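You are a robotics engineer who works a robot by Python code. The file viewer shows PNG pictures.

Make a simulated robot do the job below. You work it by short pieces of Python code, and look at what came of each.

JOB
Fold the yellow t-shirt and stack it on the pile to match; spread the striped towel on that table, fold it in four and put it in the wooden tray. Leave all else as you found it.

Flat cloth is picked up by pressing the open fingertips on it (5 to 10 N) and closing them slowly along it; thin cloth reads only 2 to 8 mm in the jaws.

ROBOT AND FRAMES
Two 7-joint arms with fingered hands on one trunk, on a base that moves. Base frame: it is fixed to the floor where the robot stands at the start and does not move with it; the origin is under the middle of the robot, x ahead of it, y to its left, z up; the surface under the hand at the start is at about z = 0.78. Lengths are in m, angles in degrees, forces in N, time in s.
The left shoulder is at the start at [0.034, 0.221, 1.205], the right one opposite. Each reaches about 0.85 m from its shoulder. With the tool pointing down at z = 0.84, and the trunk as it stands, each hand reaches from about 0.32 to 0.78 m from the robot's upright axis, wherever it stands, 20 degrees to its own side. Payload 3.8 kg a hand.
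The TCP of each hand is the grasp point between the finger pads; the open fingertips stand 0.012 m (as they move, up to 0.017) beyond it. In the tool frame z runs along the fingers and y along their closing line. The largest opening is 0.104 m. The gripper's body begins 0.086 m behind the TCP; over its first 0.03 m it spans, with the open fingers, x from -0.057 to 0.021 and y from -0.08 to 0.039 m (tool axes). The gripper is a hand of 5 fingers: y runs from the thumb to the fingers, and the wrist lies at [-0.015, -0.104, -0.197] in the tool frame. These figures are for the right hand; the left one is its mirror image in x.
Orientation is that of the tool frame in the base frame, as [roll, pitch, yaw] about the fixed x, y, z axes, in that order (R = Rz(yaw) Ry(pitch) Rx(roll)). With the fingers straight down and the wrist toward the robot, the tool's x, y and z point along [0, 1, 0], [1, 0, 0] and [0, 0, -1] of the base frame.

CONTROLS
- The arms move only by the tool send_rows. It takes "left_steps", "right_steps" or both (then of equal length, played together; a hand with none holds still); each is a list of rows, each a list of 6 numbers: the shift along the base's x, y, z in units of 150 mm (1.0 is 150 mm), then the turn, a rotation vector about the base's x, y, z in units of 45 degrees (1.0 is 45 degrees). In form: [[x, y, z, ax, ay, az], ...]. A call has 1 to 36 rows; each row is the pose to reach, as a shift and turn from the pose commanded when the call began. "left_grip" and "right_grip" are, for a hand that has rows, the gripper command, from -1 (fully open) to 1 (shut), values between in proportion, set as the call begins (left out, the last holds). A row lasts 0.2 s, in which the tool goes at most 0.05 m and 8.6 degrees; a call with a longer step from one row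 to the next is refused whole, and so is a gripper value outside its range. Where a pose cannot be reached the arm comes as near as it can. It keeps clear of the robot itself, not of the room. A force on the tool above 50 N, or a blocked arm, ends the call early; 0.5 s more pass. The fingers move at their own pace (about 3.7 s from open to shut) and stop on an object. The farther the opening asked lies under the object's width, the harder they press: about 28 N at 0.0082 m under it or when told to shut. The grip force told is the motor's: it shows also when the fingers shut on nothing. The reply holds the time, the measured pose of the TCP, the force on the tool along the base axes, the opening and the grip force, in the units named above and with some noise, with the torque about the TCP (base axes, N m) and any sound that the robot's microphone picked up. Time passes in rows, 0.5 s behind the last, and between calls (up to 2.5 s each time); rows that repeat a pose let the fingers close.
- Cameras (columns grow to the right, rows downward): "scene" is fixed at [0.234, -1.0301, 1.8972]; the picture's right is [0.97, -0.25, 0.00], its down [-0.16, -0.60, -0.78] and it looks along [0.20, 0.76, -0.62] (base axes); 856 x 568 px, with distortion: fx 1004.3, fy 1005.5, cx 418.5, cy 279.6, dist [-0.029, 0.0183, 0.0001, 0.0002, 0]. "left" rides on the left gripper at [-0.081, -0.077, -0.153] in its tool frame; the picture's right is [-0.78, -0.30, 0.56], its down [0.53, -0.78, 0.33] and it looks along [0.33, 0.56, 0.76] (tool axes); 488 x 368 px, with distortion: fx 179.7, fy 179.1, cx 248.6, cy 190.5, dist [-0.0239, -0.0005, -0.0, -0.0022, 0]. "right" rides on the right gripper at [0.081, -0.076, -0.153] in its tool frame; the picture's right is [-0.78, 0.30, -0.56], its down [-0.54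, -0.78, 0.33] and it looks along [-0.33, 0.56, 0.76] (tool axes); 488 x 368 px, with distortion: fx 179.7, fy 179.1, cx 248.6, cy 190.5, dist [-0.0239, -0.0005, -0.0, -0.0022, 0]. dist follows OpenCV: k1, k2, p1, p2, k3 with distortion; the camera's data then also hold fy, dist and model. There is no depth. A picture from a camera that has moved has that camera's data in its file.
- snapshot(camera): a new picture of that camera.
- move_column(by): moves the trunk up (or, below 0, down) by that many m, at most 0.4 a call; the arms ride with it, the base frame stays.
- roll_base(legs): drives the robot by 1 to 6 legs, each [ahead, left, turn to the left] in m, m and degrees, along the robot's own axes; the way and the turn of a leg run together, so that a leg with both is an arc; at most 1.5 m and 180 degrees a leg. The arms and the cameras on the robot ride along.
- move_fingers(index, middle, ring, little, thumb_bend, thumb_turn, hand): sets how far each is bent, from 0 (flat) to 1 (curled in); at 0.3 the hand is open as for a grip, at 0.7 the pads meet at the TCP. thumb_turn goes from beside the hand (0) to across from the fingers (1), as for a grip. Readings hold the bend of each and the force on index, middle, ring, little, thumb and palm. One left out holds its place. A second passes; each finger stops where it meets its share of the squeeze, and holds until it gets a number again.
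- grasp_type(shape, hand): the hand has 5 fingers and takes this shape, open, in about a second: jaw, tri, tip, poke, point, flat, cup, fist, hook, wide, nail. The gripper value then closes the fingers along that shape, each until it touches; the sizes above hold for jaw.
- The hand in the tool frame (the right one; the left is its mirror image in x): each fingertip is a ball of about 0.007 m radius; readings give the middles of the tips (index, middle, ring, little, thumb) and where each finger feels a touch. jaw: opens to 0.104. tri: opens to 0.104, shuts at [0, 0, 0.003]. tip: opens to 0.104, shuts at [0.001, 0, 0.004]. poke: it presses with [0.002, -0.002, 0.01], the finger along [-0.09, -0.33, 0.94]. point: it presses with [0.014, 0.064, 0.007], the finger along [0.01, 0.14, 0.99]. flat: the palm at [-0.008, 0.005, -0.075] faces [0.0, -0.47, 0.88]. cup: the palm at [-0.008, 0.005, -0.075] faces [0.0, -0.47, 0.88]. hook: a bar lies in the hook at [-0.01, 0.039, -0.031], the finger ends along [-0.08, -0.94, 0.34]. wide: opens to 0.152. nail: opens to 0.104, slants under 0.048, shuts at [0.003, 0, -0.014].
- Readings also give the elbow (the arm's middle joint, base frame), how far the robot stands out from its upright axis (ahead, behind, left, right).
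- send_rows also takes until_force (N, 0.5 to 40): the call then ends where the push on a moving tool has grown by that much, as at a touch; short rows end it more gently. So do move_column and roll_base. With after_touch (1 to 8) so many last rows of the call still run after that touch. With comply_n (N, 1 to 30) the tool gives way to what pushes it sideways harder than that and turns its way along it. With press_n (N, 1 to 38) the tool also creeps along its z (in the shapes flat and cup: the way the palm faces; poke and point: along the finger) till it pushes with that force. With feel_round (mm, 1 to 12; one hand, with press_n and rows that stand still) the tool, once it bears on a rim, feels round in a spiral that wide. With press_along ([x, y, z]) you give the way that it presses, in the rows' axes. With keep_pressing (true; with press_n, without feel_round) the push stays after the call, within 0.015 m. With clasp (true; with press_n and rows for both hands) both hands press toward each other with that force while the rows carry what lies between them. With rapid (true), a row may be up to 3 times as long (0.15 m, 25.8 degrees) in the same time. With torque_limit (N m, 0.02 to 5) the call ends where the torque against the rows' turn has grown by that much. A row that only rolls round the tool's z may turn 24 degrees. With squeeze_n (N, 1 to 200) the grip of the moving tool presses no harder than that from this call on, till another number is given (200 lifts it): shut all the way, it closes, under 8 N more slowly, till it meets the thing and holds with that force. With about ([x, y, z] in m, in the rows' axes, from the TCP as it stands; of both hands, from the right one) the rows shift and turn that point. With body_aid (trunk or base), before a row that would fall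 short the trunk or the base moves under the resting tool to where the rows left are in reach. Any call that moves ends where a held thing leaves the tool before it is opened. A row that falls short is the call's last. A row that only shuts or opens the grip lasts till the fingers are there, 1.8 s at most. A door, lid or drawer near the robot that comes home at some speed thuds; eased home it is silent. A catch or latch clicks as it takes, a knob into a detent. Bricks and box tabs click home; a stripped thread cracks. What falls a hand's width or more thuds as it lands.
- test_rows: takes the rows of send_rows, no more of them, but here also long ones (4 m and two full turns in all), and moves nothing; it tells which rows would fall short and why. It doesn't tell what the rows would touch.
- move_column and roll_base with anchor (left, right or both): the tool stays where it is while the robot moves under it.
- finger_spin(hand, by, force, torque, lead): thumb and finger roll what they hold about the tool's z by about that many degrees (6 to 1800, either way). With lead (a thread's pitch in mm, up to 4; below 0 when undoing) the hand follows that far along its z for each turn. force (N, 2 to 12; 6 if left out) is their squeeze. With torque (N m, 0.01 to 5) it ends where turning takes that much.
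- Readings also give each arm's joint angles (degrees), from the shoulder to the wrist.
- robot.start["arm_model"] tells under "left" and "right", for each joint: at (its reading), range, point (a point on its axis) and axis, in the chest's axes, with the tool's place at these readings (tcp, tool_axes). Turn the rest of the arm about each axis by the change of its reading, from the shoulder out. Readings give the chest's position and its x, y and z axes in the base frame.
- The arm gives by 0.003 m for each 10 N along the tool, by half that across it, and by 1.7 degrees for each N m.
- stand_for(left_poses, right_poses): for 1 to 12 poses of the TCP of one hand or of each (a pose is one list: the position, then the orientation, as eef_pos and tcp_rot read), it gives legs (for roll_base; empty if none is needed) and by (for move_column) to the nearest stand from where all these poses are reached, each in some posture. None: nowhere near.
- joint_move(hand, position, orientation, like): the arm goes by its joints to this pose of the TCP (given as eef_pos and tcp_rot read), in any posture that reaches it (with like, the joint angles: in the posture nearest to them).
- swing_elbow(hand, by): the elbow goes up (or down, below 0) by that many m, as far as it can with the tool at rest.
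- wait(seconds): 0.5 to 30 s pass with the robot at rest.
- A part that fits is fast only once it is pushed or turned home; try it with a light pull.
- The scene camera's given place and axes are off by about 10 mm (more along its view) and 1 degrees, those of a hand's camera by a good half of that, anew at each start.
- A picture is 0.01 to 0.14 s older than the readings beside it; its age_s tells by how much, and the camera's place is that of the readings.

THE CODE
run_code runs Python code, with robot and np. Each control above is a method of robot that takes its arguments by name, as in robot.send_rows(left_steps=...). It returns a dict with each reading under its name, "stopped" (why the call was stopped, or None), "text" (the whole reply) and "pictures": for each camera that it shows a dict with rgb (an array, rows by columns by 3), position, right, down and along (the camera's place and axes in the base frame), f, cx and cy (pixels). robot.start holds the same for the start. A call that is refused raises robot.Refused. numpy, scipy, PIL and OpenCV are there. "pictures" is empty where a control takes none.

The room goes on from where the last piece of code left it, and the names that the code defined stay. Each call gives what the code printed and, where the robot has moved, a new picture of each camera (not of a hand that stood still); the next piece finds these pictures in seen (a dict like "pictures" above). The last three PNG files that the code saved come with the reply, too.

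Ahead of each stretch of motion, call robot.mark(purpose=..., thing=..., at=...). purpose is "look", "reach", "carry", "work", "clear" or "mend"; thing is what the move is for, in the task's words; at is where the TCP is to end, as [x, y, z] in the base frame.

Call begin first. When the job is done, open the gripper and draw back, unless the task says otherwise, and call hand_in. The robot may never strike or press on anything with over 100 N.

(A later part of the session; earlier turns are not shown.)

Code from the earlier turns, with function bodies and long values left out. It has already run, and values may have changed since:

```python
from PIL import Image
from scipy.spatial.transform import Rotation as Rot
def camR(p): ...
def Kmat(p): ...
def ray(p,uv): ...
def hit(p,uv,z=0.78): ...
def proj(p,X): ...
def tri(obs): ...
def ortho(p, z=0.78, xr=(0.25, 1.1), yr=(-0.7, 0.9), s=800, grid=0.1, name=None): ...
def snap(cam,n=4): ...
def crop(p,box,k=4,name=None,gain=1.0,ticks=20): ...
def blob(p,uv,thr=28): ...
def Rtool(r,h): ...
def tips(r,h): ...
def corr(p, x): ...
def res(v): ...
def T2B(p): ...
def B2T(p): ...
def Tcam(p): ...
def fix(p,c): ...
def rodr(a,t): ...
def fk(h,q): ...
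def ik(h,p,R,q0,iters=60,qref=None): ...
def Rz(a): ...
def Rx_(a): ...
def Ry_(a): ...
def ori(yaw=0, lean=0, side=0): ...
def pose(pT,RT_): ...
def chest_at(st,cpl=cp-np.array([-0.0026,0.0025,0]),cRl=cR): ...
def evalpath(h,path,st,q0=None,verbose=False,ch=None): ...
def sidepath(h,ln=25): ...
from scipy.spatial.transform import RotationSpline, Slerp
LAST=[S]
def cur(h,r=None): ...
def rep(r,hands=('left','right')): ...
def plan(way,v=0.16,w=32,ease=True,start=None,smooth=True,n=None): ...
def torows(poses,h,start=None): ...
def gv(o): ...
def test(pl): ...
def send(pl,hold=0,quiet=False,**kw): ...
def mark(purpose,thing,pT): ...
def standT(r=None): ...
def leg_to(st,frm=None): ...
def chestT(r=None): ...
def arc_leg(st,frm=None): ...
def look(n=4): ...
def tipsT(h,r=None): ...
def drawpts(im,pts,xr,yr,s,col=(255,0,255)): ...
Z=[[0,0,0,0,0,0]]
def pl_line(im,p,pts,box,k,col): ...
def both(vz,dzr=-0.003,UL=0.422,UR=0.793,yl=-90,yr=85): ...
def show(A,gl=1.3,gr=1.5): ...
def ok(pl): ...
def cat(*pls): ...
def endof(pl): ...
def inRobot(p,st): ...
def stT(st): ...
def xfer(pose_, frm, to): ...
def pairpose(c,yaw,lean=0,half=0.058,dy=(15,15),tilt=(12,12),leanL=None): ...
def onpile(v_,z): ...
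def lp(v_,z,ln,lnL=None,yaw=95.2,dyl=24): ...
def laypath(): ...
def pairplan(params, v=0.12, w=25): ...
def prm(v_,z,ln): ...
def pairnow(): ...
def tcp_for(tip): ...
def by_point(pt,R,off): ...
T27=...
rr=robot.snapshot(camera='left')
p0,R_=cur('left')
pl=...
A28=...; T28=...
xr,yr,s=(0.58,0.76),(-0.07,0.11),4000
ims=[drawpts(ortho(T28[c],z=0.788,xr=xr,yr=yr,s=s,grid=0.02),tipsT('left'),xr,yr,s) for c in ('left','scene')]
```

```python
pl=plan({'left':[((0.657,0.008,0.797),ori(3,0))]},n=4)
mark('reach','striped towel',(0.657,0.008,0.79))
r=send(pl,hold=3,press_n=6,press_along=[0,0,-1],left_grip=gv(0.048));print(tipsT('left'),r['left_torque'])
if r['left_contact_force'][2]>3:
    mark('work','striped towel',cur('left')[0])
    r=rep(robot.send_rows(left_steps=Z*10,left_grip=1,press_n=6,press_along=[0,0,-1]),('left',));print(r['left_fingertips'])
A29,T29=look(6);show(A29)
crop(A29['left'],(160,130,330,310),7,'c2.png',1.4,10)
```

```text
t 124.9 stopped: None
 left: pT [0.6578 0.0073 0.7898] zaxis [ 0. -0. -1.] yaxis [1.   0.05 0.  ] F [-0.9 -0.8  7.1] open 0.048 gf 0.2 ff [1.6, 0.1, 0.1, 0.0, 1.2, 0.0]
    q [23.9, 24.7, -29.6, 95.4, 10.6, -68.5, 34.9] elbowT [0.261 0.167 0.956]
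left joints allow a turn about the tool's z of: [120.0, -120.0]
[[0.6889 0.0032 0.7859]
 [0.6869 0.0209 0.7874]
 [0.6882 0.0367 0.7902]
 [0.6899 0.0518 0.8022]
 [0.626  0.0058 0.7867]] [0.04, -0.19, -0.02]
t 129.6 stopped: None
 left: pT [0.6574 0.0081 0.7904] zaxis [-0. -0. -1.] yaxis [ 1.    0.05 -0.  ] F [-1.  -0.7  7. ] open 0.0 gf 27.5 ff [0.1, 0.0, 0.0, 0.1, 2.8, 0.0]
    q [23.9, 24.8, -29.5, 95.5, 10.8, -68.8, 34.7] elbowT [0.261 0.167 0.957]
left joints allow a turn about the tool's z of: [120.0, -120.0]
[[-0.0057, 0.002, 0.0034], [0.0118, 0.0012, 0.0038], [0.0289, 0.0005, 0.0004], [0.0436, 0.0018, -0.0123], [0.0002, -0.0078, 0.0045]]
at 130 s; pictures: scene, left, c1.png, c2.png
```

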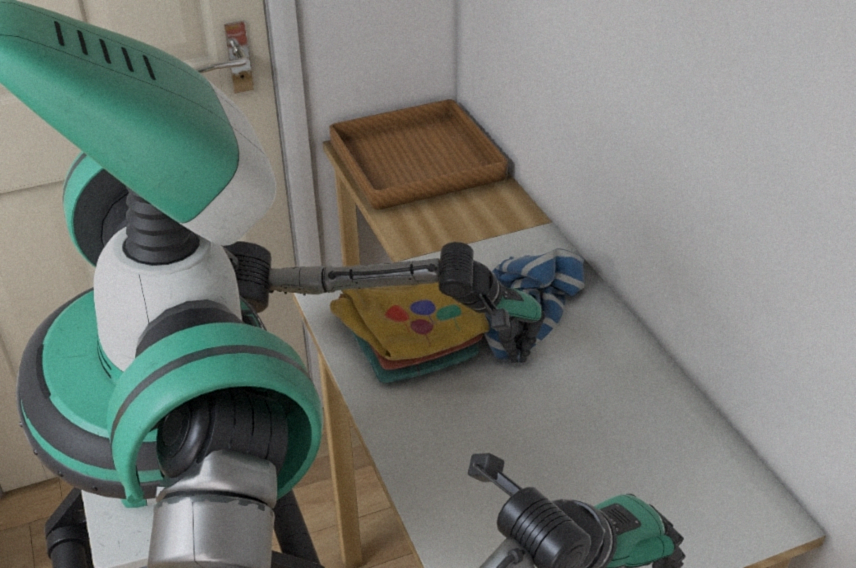

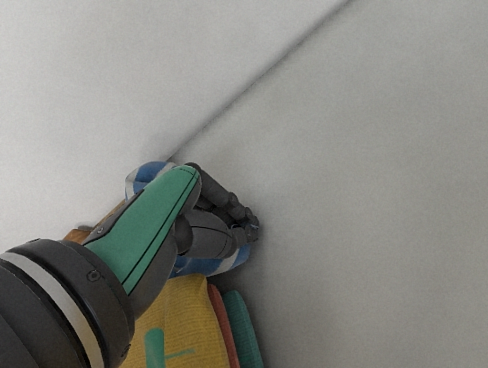

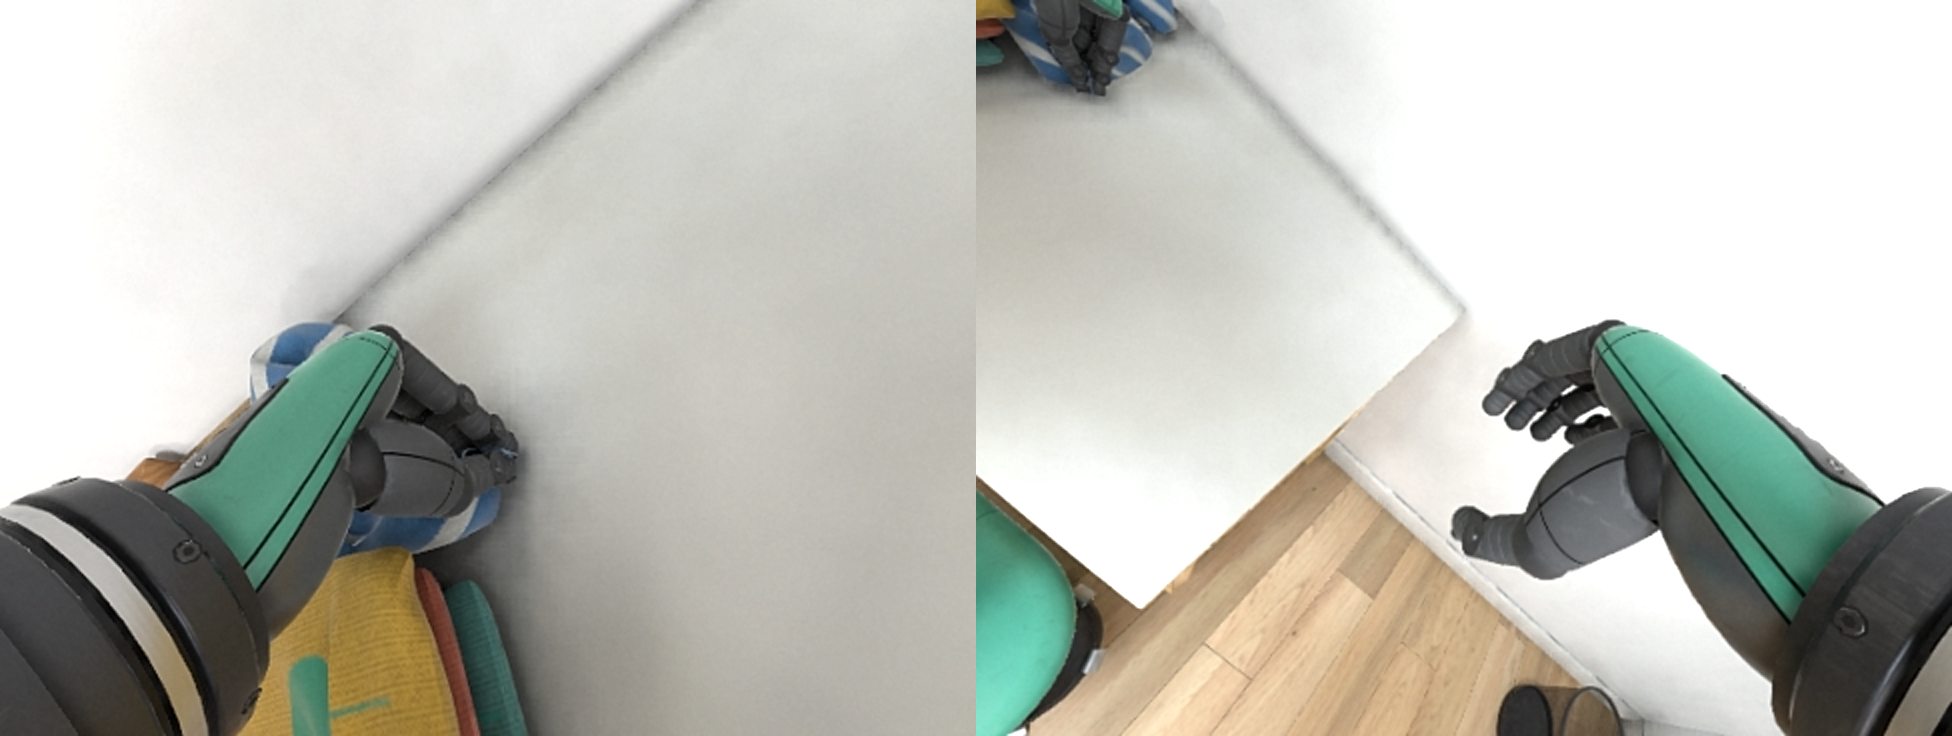

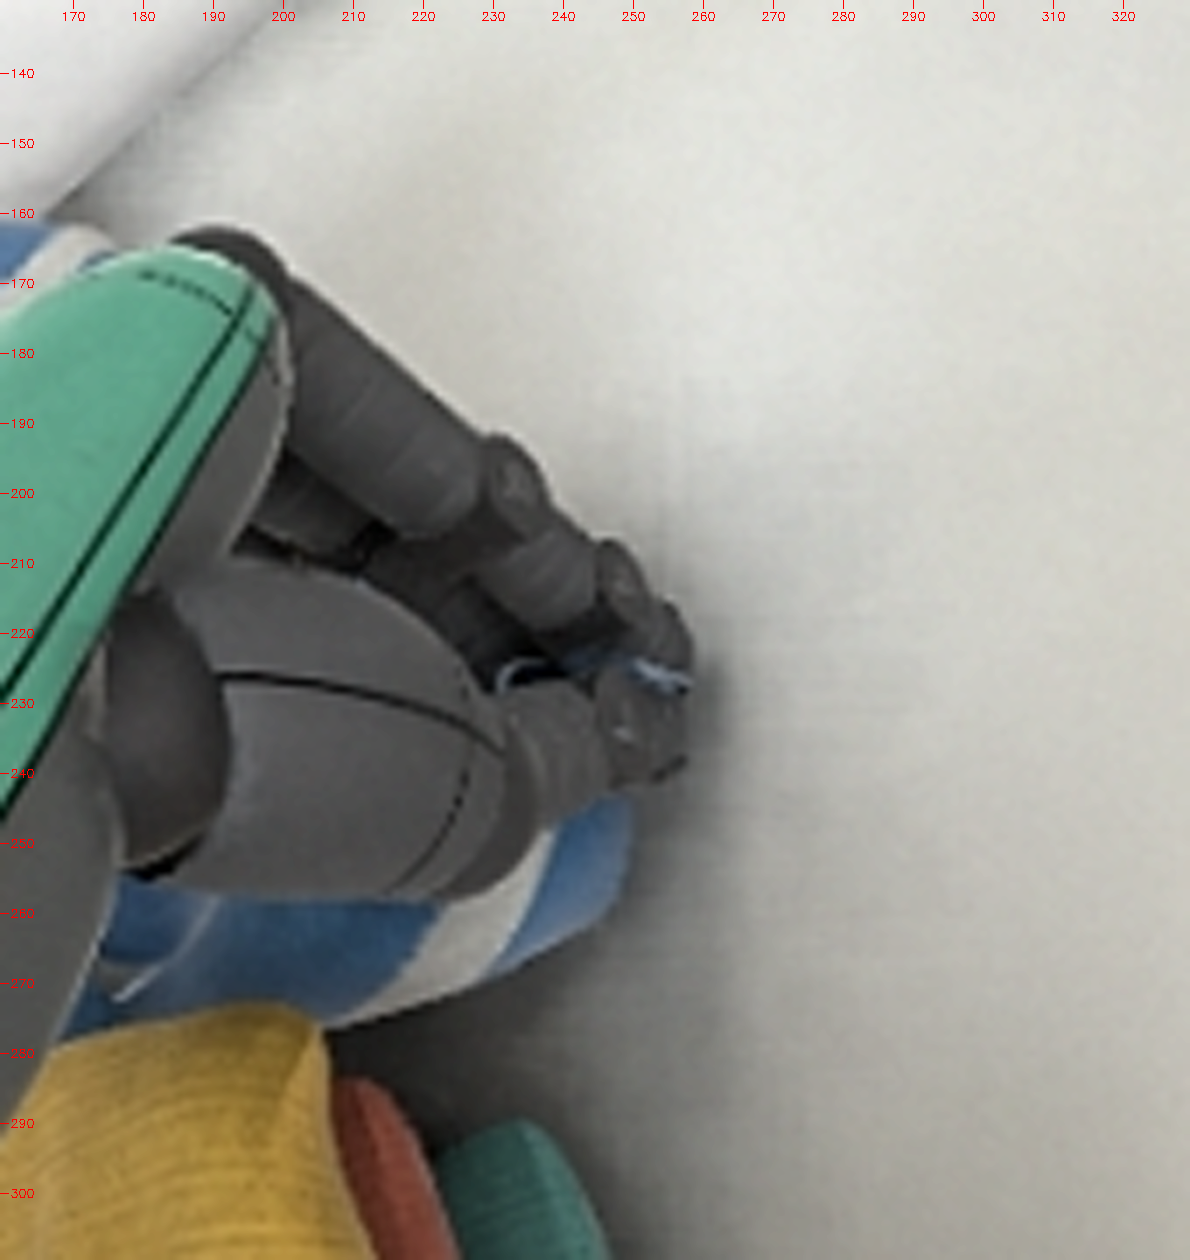

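```python
pl=plan({'left':[((0.70,-0.02,0.825),ori(0,3)),((0.745,-0.09,0.92),ori(-8,12)),((0.74,-0.16,1.06),ori(-18,28)),((0.69,-0.19,1.22),ori(-28,45))]},v=0.14,w=25)
print(len(pl['left']))
if ok(pl):
    mark('carry','striped towel',pl['left'][-1][0])
    r=send(pl)
    A30,T30=look(4);show(A30)
    crop(A30['scene'],(420,100,760,500),3,'c2.png',1.4,20)
```

```text
21
t 134.9 stopped: None
 left: pT [ 0.6892 -0.1886  1.2157] zaxis [ 0.62 -0.33 -0.71] yaxis [ 0.62 -0.33  0.71] F [-0.1 -0.1 -0.2] open 0.0 gf 28.5 ff [0.0, 0.0, 0.0, 0.1, 0.0, 0.0]
    q [54.1, 11.9, -30.8, 113.2, 18.2, -66.4, 21.7] elbowT [0.382 0.102 1.035]
left joints allow a turn about the tool's z of: [200.0, -100.0]
at 137 s; pictures: scene, left, c1.png, c2.png
```

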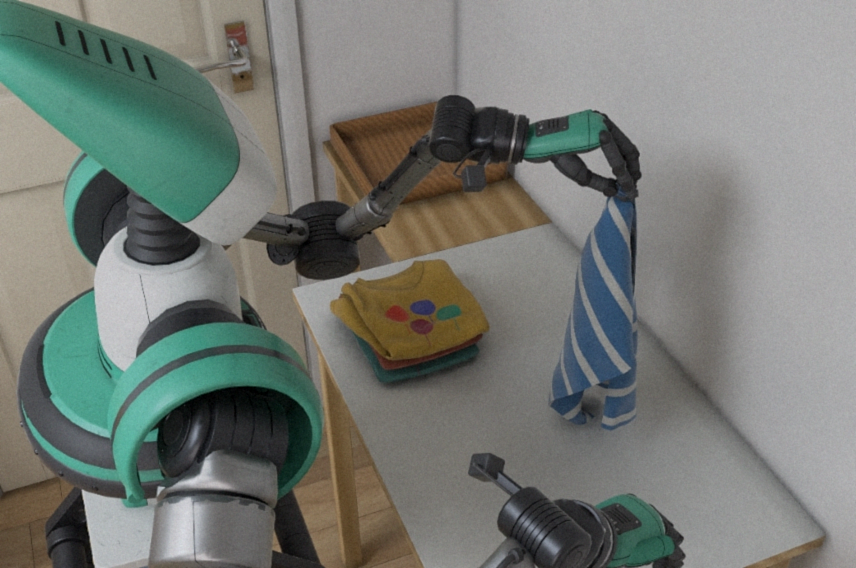

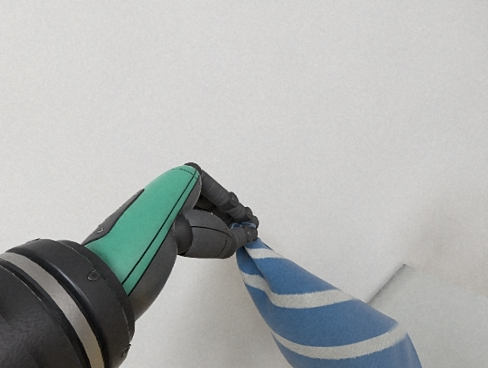

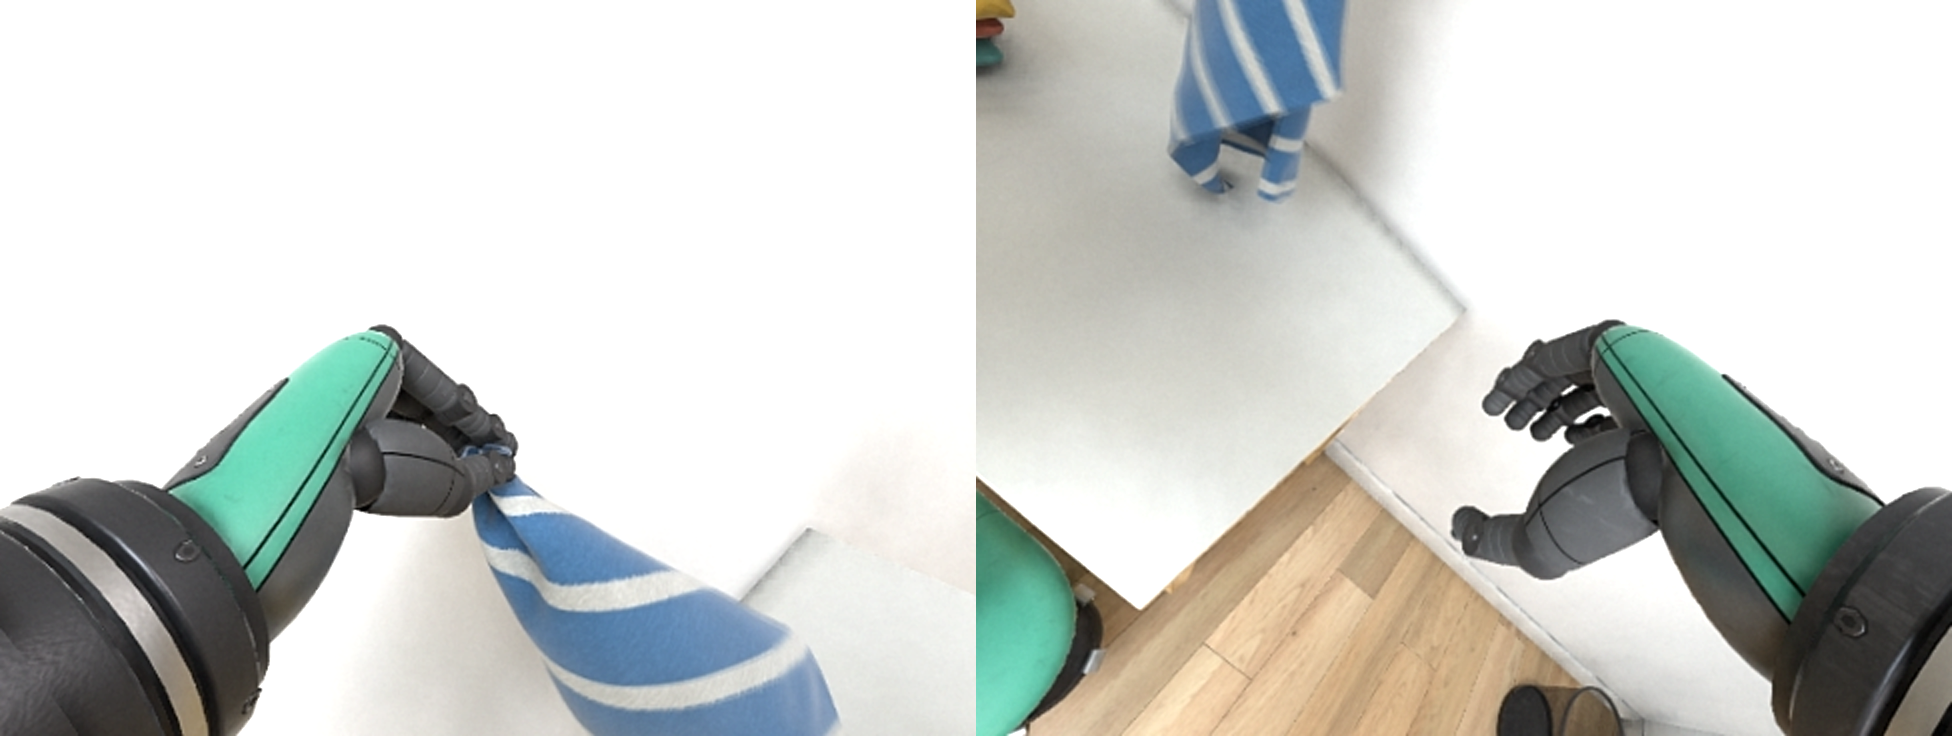

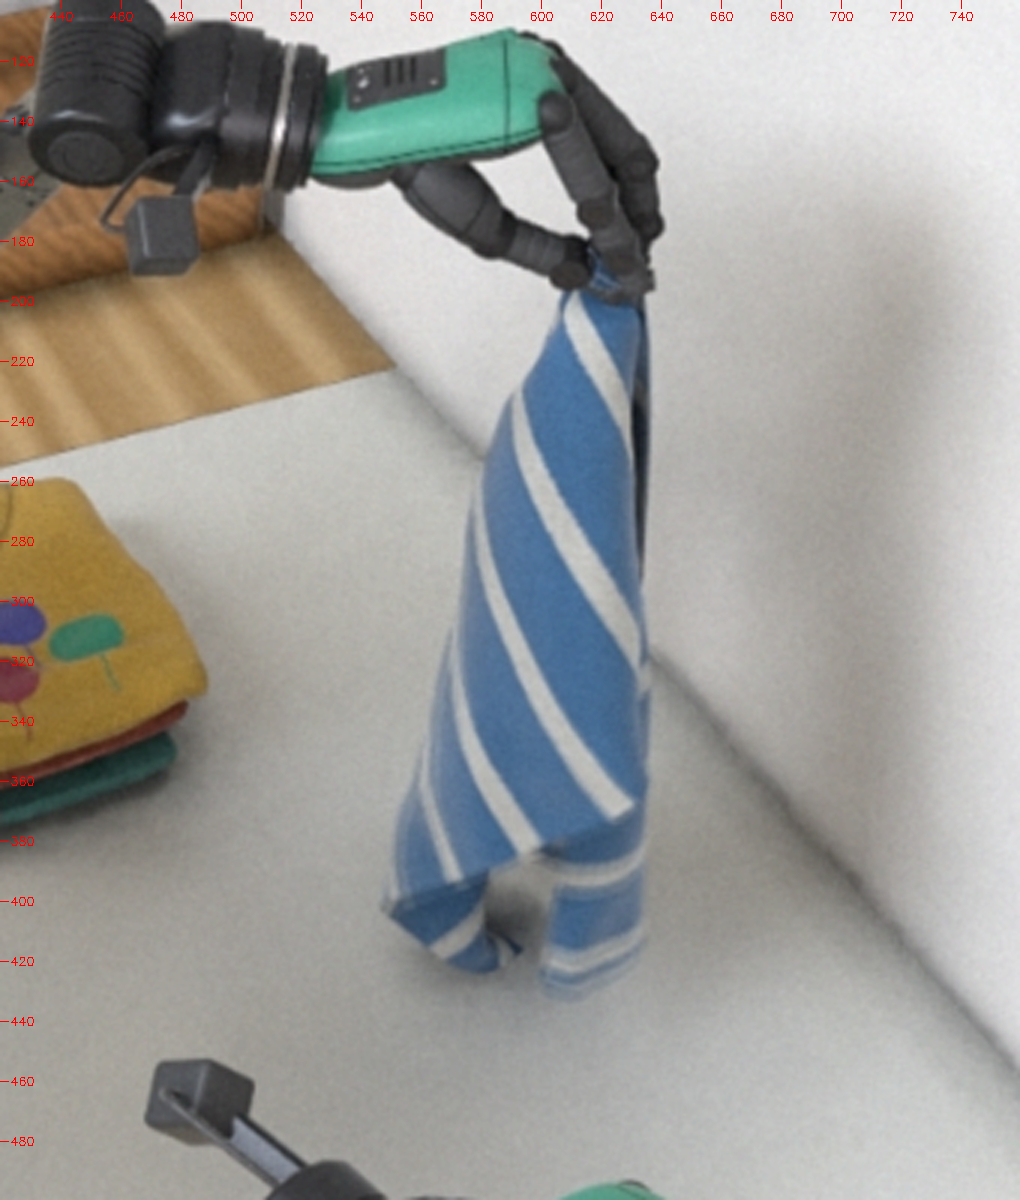

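```python
for i in range(4): robot.snapshot(camera='left')
A31,T31=look(4)
crop(A31['scene'],(520,170,680,450),5,'c2.png',1.4,10)
crop(A31['right'],(70,0,210,120),9,'c1.png',1.5,10)
crop(A31['left'],(200,200,488,368),4,'c3.png',1.2,10)
```

```text
at 139 s; pictures: c2.png, c1.png, c3.png
```

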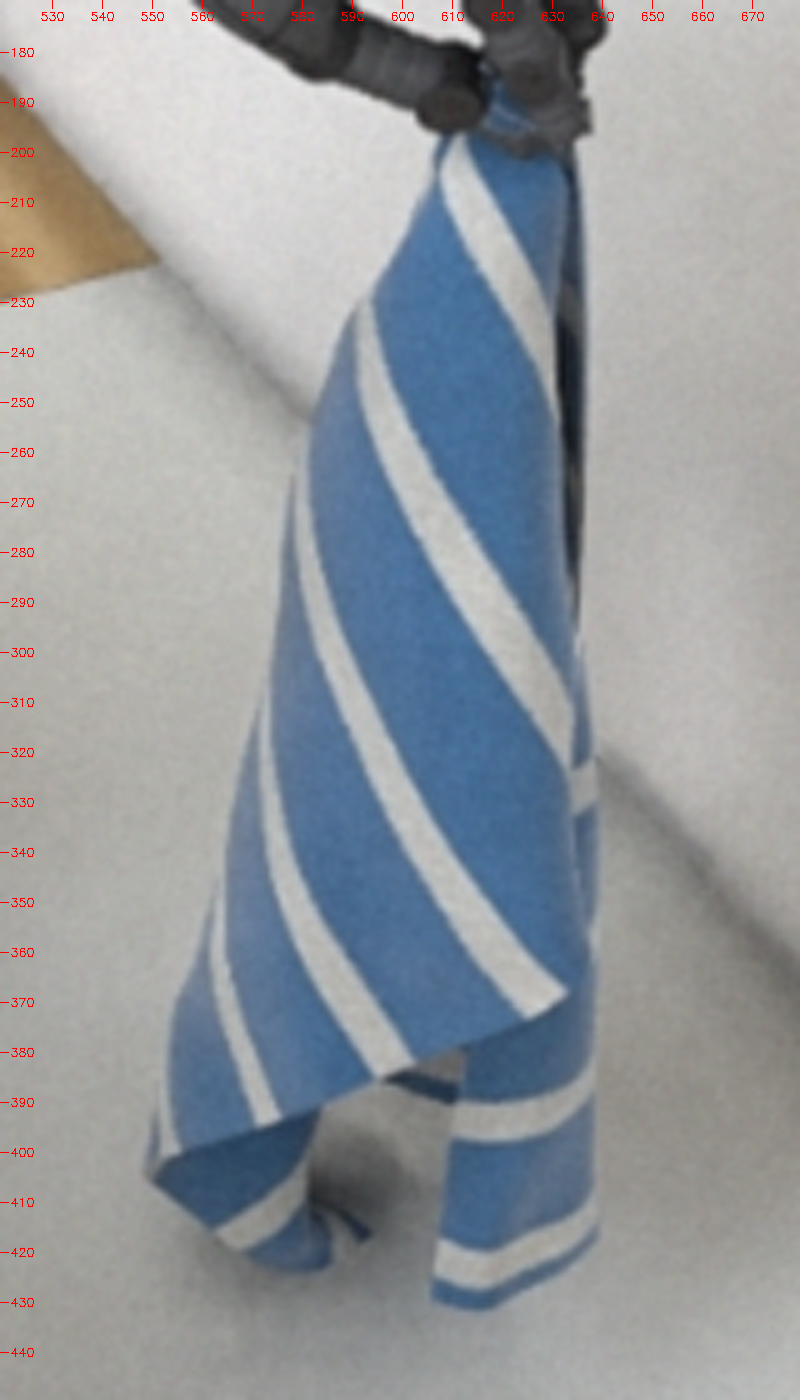

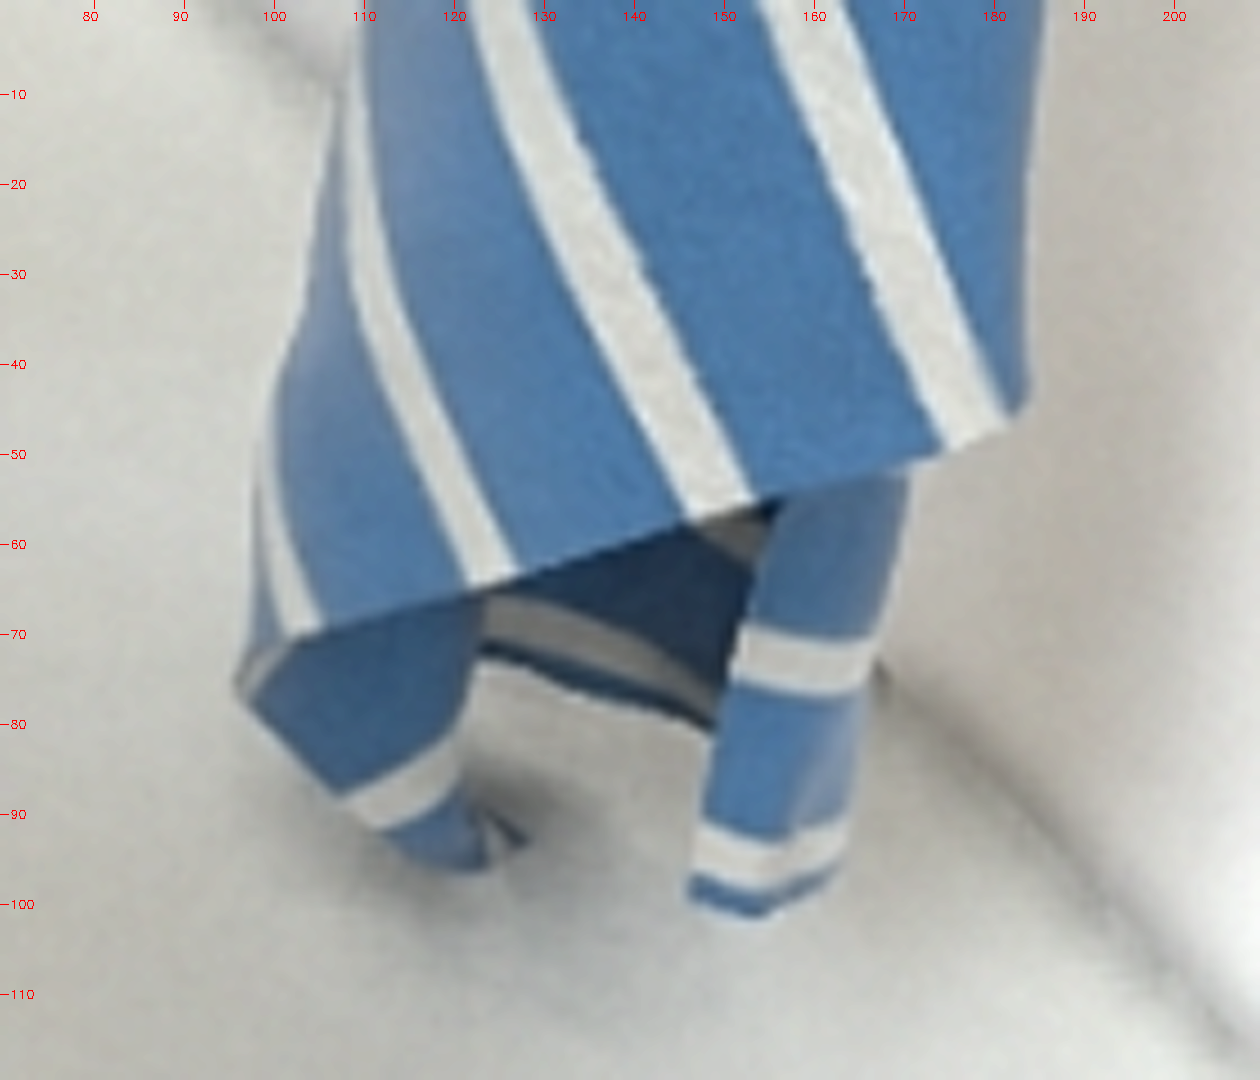

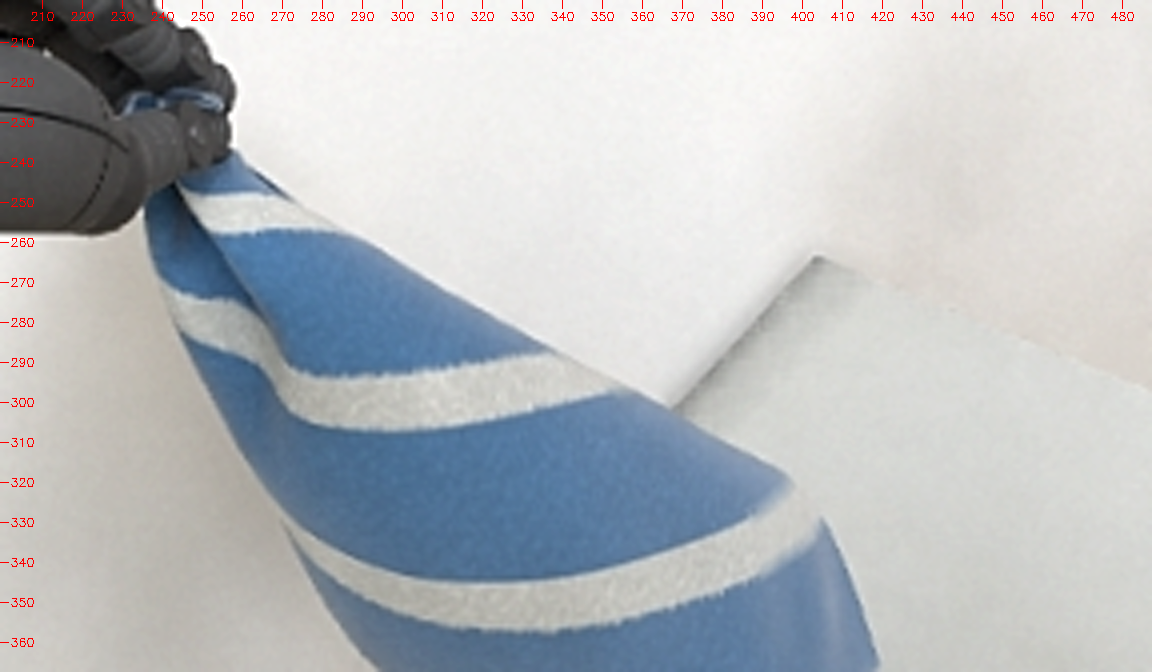

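```python
pts={}
for nm,s_,r_ in [('D',(606,429.5),(146,99.5)),('D stripe',(607,421),(147,93.5)),('bottom',(617,431.5),(154,101.5)),('stripe7 edge',(610.3,393.5),(151.2,72.5)),('curl',(639.5,414),(163.5,93)),
                 ('diag',(593.5,416.5),(128.3,93)),('s3 edge',(629,370),(178,48)),('s4 edge',(599,383.5),(149.5,56.5)),('s5 edge',(573,393),(124.5,64.5)),('s6 edge',(553.5,400.5),(103.5,70))]:
    X,e=tri([(T31['scene'],s_),(T31['right'],r_)]);pts[nm]=X;print(nm,X,e)
print(cur('left')[0],cur('right')[0],T31['right']['position'])
```

```text
D [ 0.6774 -0.2321  0.8448] [0.0003 0.0003]
D stripe [ 0.6794 -0.229   0.8579] [0.0001 0.0001]
bottom [ 0.6886 -0.2428  0.8467] [0.0004 0.0004]
stripe7 edge [ 0.6843 -0.2216  0.9027] [0.0005 0.0005]
curl [ 0.7389 -0.2216  0.8408] [0.0001 0.0001]
diag [ 0.704  -0.1596  0.7894] [0.0002 0.0002]
s3 edge [ 0.6788 -0.2624  0.9857] [0.0004 0.0004]
s4 edge [ 0.651  -0.2394  0.9512] [0.0002 0.0002]
s5 edge [ 0.6295 -0.2142  0.9175] [0.0014 0.0014]
s6 edge [ 0.6149 -0.1889  0.8856] [0.0008 0.0008]
[ 0.6892 -0.1886  1.2157] [ 0.4983 -0.5324  1.0097] [ 0.3829 -0.4747  1.1485]
at 139 s; pictures: none, as the robot has not moved
```

```python
def shake(psi,p):
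    psi,p=np.radians([psi,p]);z=np.array([np.cos(p)*np.cos(psi),np.cos(p)*np.sin(psi),-np.sin(p)]);y=np.array([np.sin(psi),-np.cos(psi),0]);return np.c_[np.cross(y,z),y,z]
Rg=shake(22,30);G=np.array([0.695,-0.236,0.862])
pre_=G-0.05*Rg[:,2]
p0,R_=cur('right')
print(np.degrees(Rot.from_matrix(Rg@R_.T).magnitude()))
Rm=Slerp([0,1],Rot.from_matrix(np.array([R_,Rg])))([0.7]).as_matrix()[0]
pl=plan({'right':[((0.585,-0.36,0.94),Rm),(pre_,Rg)]},v=0.16,w=36)
print(len(pl['right']))
full=cat(pl,{'right':[(G,Rg),(np.array([0.70,-0.34,1.0]),Rm),(np.array([0.72,-0.41,1.12]),ori(5,25)),(np.array([0.45,-0.41,0.8]),ori(30,0))]})
test(full)
o=evalpath('right',full['right'][-6:],None,q0=LAST[0]['right_joint angles'],ch=chestT(),verbose=True)
```

```text
96.61995401717068
16
every row is in reach
right fingertips at the last pose, as now bent (base frame): [[0.521, -0.324, 0.797], [0.531, -0.338, 0.797], [0.542, -0.35, 0.801], [0.552, -0.361, 0.813], [0.473, -0.369, 0.798]]
right [ 0.649 -0.261  0.892] err 0.0003 [ -2.  -6. -22. 111. -51. -54. 115.] elbow [ 0.14 -0.34  0.91] wrist [ 0.44 -0.24  0.98]
right [ 0.655 -0.252  0.887] err 0.0002 [  2.  -1. -27. 108. -52. -59. 123.] elbow [ 0.16 -0.36  0.91] wrist [ 0.45 -0.22  0.97]
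right [ 0.695 -0.236  0.862] err 0.0003 [ 10.  -2. -28.  95. -52. -57. 130.] elbow [ 0.2  -0.36  0.92] wrist [ 0.49 -0.21  0.95]
right [ 0.7  -0.34  1.  ] err 0.0001 [ 20.  21. -16. 118.  -5. -68.  81.] elbow [ 0.25 -0.48  0.94] wrist [ 0.5  -0.36  1.11]
right [ 0.72 -0.41  1.12] err 0.0001 [ 49.  46. -23. 110.  36. -71.  28.] elbow [ 0.31 -0.59  1.07] wrist [ 0.54 -0.44  1.25]
right [ 0.45 -0.41  0.8 ] err 0.0003 [-23.  81. -12. 130.  36. -32.  29.] elbow [ 0.15 -0.67  1.14] wrist [ 0.37 -0.48  1.  ]
at 139 s; pictures: scene
```

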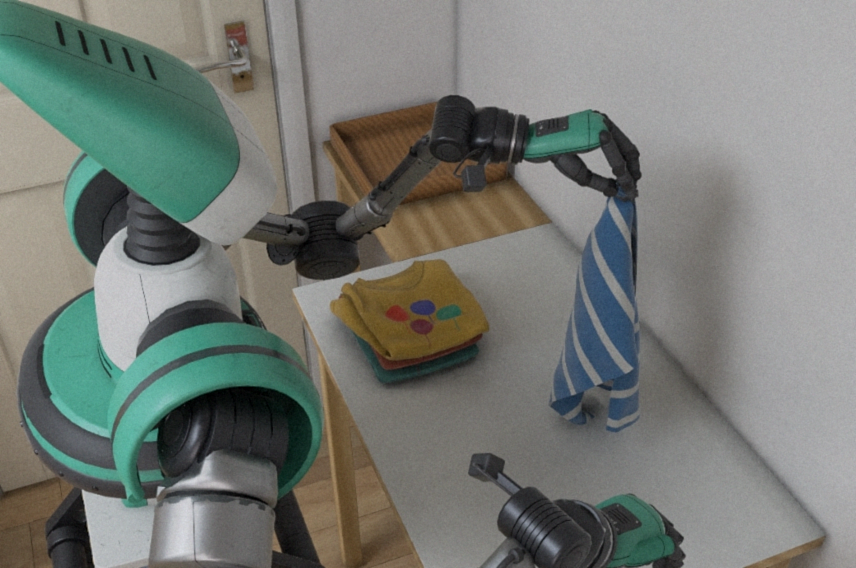

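```python
A32,T32=look(3)
show(A32)
for h in ('left','right'): print(h, np.round(cur(h)[0],3))
print(standT())
import inspect
```

```text
left [ 0.689 -0.189  1.216]
right [ 0.498 -0.532  1.01 ]
(np.float64(0.10945369351375894), np.float64(-0.16194597548625936), np.float64(-0.10000000000000142))
at 139 s; pictures: c1.png
```

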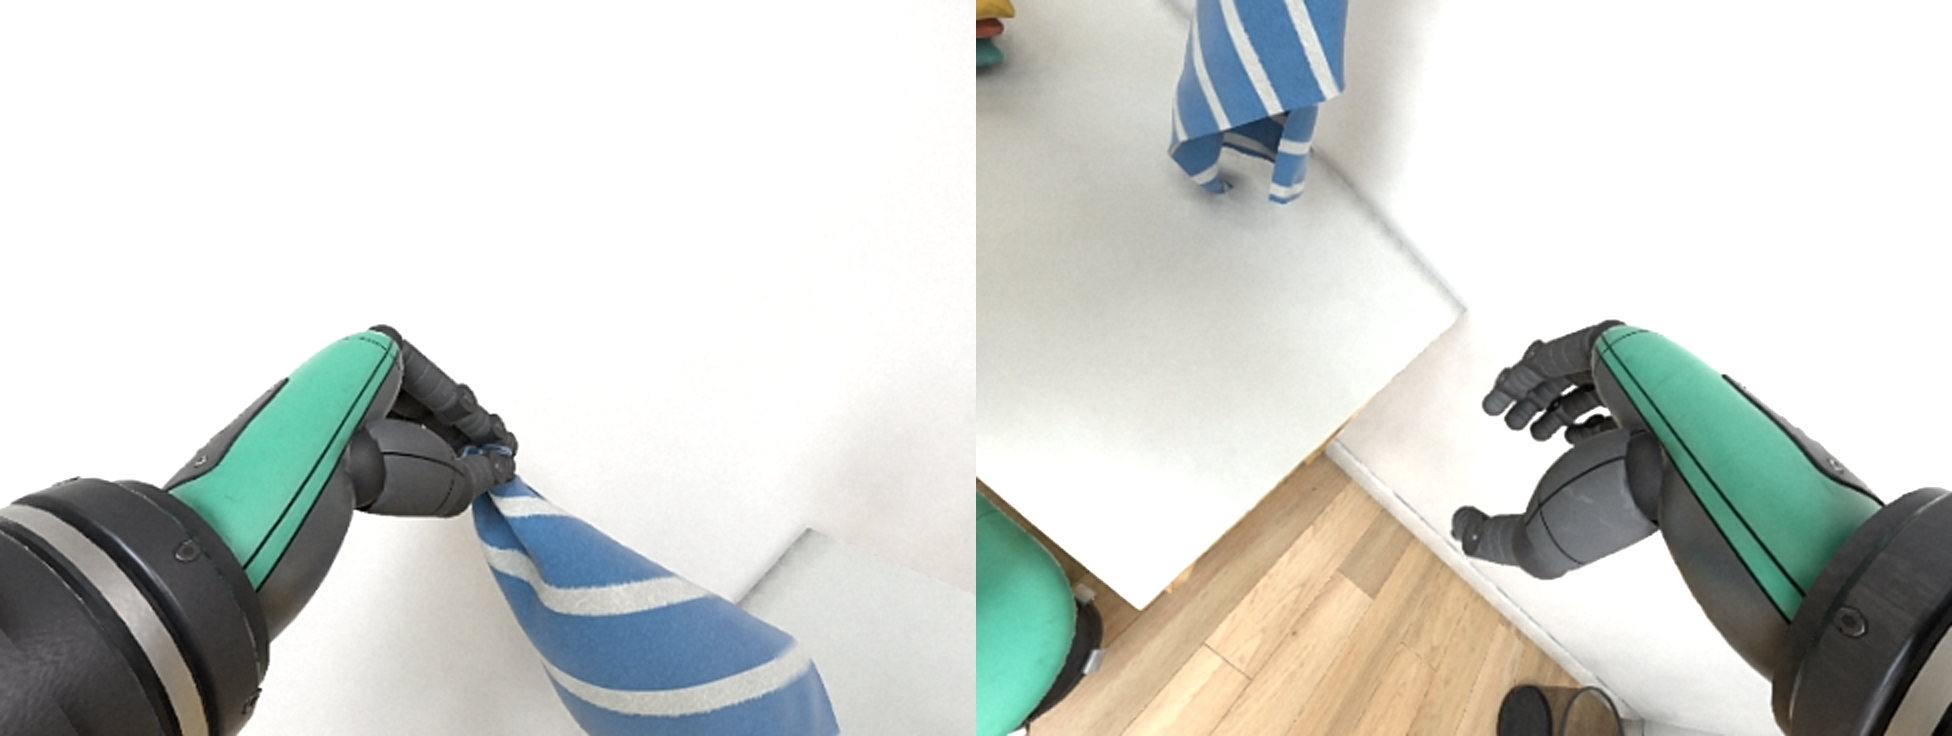

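```python
Image.fromarray(A32['scene']['rgb']).resize((1712,1136),Image.BICUBIC).save('a.png')
print(proj(T32['scene'],np.array([[0.677,-0.232,0.845],[0.704,-0.16,0.789],[0.689,-0.189,1.216],[0.695,-0.236,0.862]])))
print(proj(T32['right'],np.array([[0.677,-0.232,0.845],[0.704,-0.16,0.789],[0.689,-0.189,1.216],[0.695,-0.236,0.862]])))
crop(A32['right'],(70,0,220,120),8,'b.png',ticks=10)
```

```text
[[605.6515 429.2875]
 [593.6502 417.0846]
 [625.9957 191.4963]
 [619.5302 419.1922]]
[[   145.9131     99.5512]
 [   128.3484     93.2062]
 [-10000.     -10000.    ]
 [   155.7399     93.3551]]
at 139 s; pictures: a.png, b.png
```

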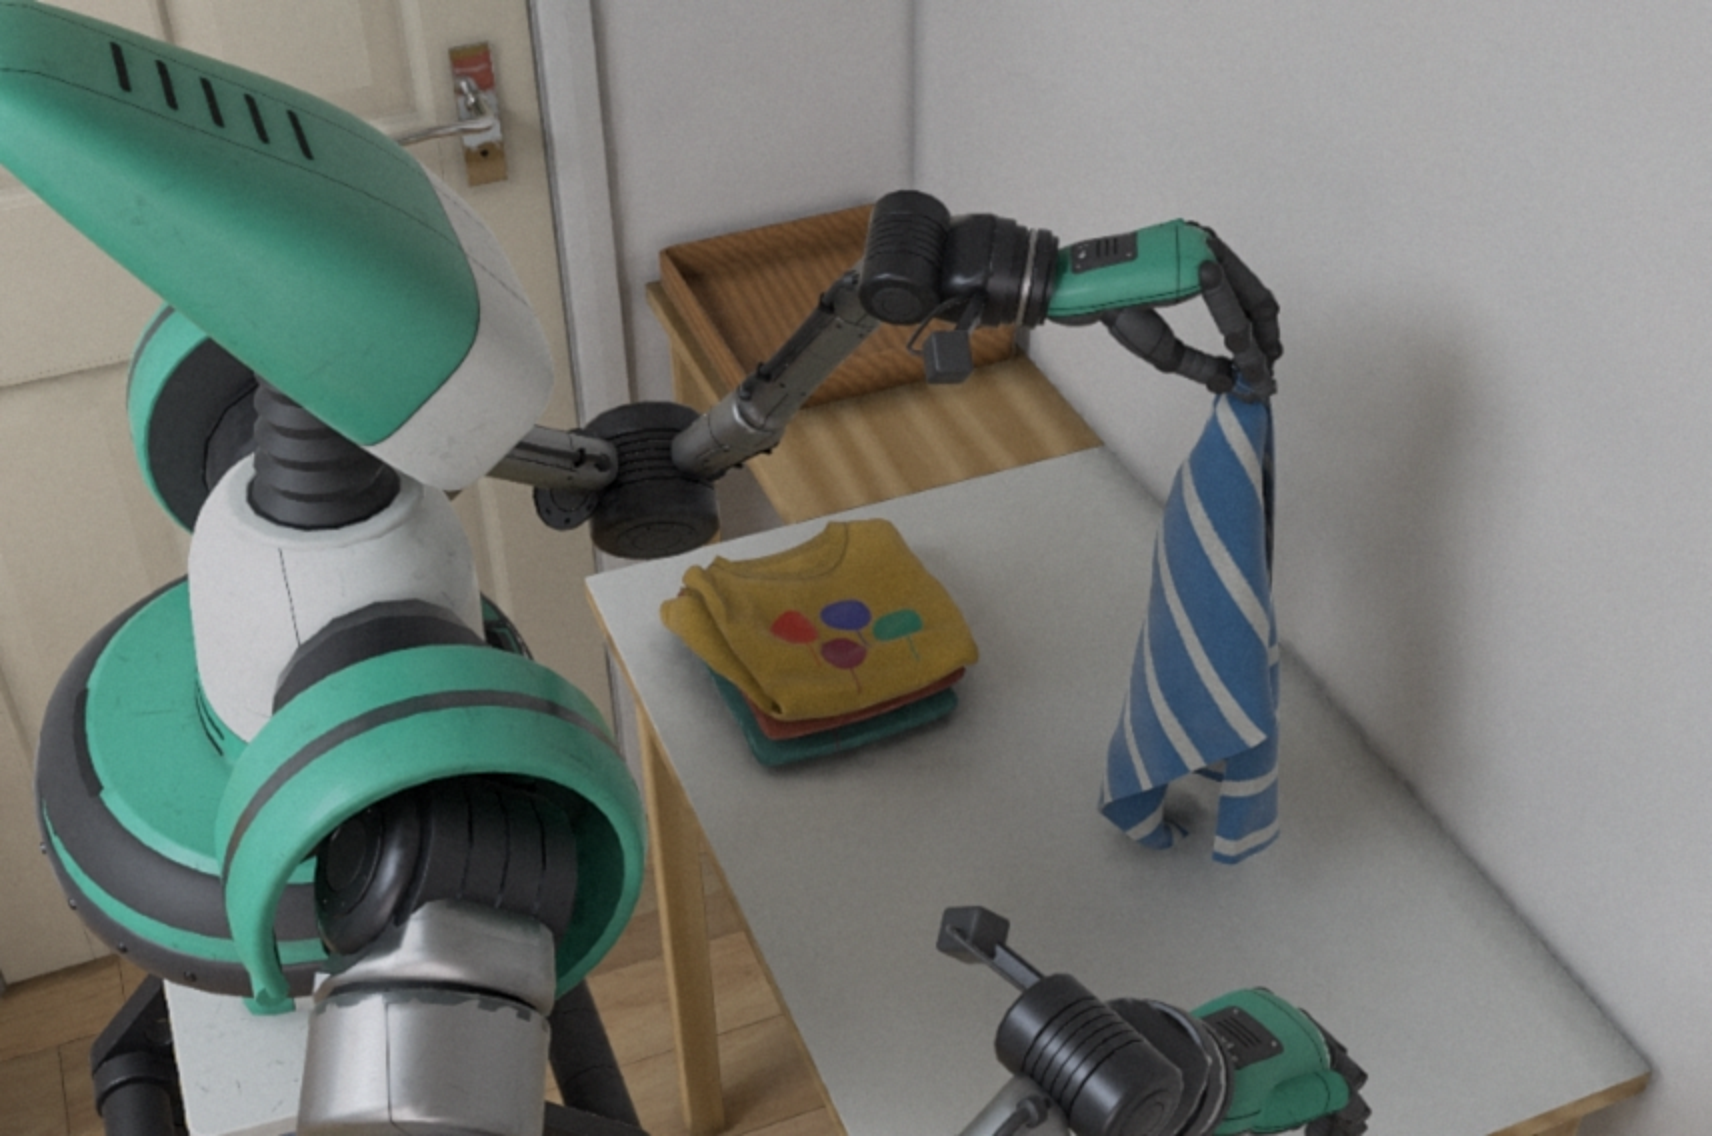

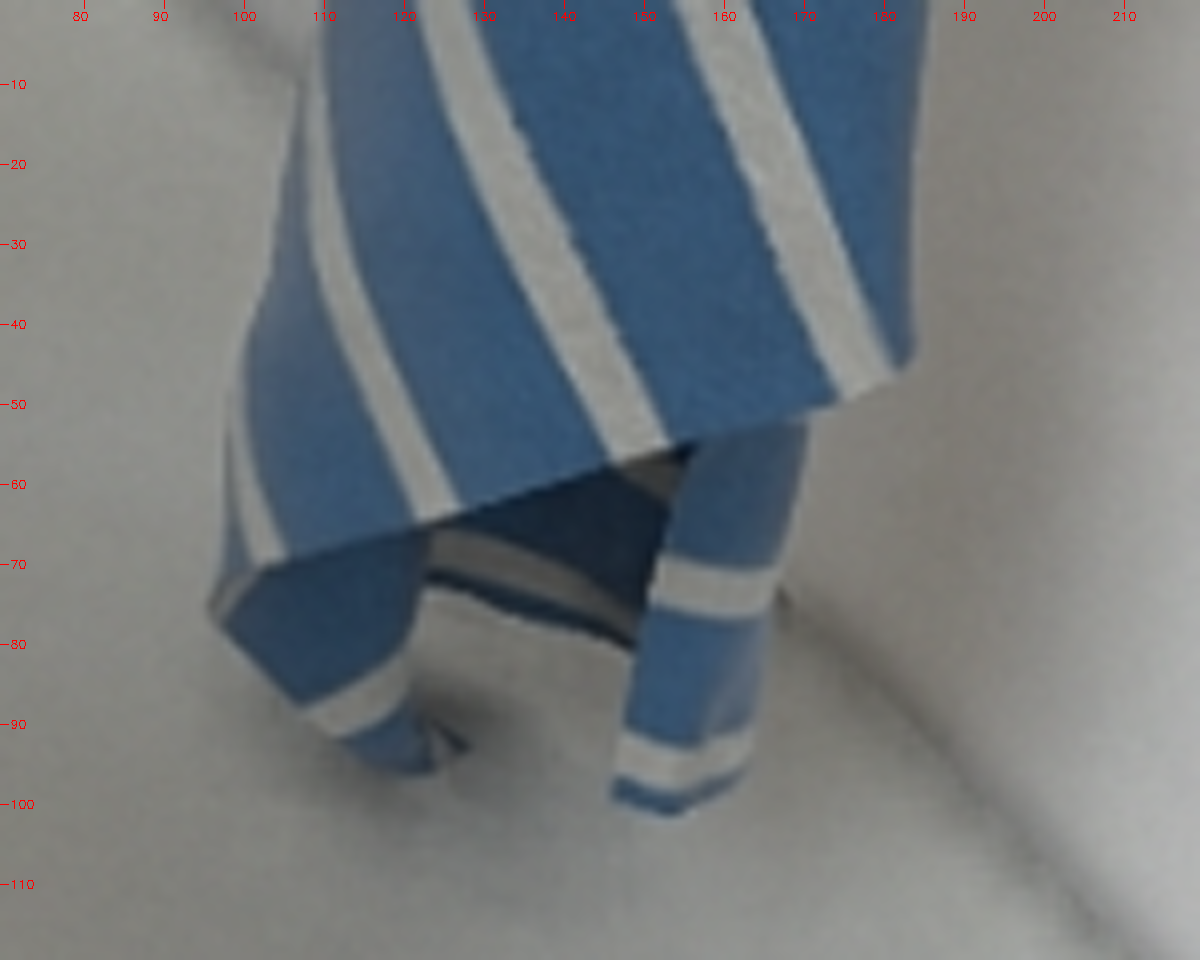

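```python
print(len(pl['right']),[np.round(p,3) for p,_ in pl['right'][::3]],np.round(pl['right'][-1][0],3),G)
if ok(pl):
    mark('reach','striped towel',G)
    r=send(pl,right_grip=gv(0.06))
    A33,T33=look(3)
    print(np.round(tipsT('right'),3))
    crop(A33['scene'],(480,300,720,520),5,'a.png',gain=1.3)
    crop(A33['right'],(140,100,380,330),5,'b.png',gain=1.2)
```

```text
16 [array([ 0.5  , -0.527,  1.008]), array([ 0.518, -0.484,  0.993]), array([ 0.546, -0.431,  0.971]), array([ 0.579, -0.371,  0.945]), array([ 0.62 , -0.304,  0.913]), array([ 0.655, -0.252,  0.887])] [ 0.655 -0.252  0.887] [ 0.695 -0.236  0.862]
t 142.2 stopped: None
 right: pT [ 0.6551 -0.2513  0.8876] zaxis [ 0.8   0.33 -0.5 ] yaxis [ 0.38 -0.93  0.  ] F [0.  0.  0.2] open 0.0588 gf 0.1 ff [0.0, 0.0, 0.0, 0.0, 0.0, 0.1]
    q [5.6, 5.0, -31.4, 107.6, -48.4, -63.9, 128.1] elbowT [ 0.177 -0.394  0.913]
right joints allow a turn about the tool's z of: [40.0, -210.0]
[[ 0.675 -0.283  0.89 ]
 [ 0.667 -0.286  0.876]
 [ 0.657 -0.29   0.864]
 [ 0.641 -0.301  0.857]
 [ 0.643 -0.216  0.886]]
at 143 s; pictures: scene, right, a.png, b.png
```

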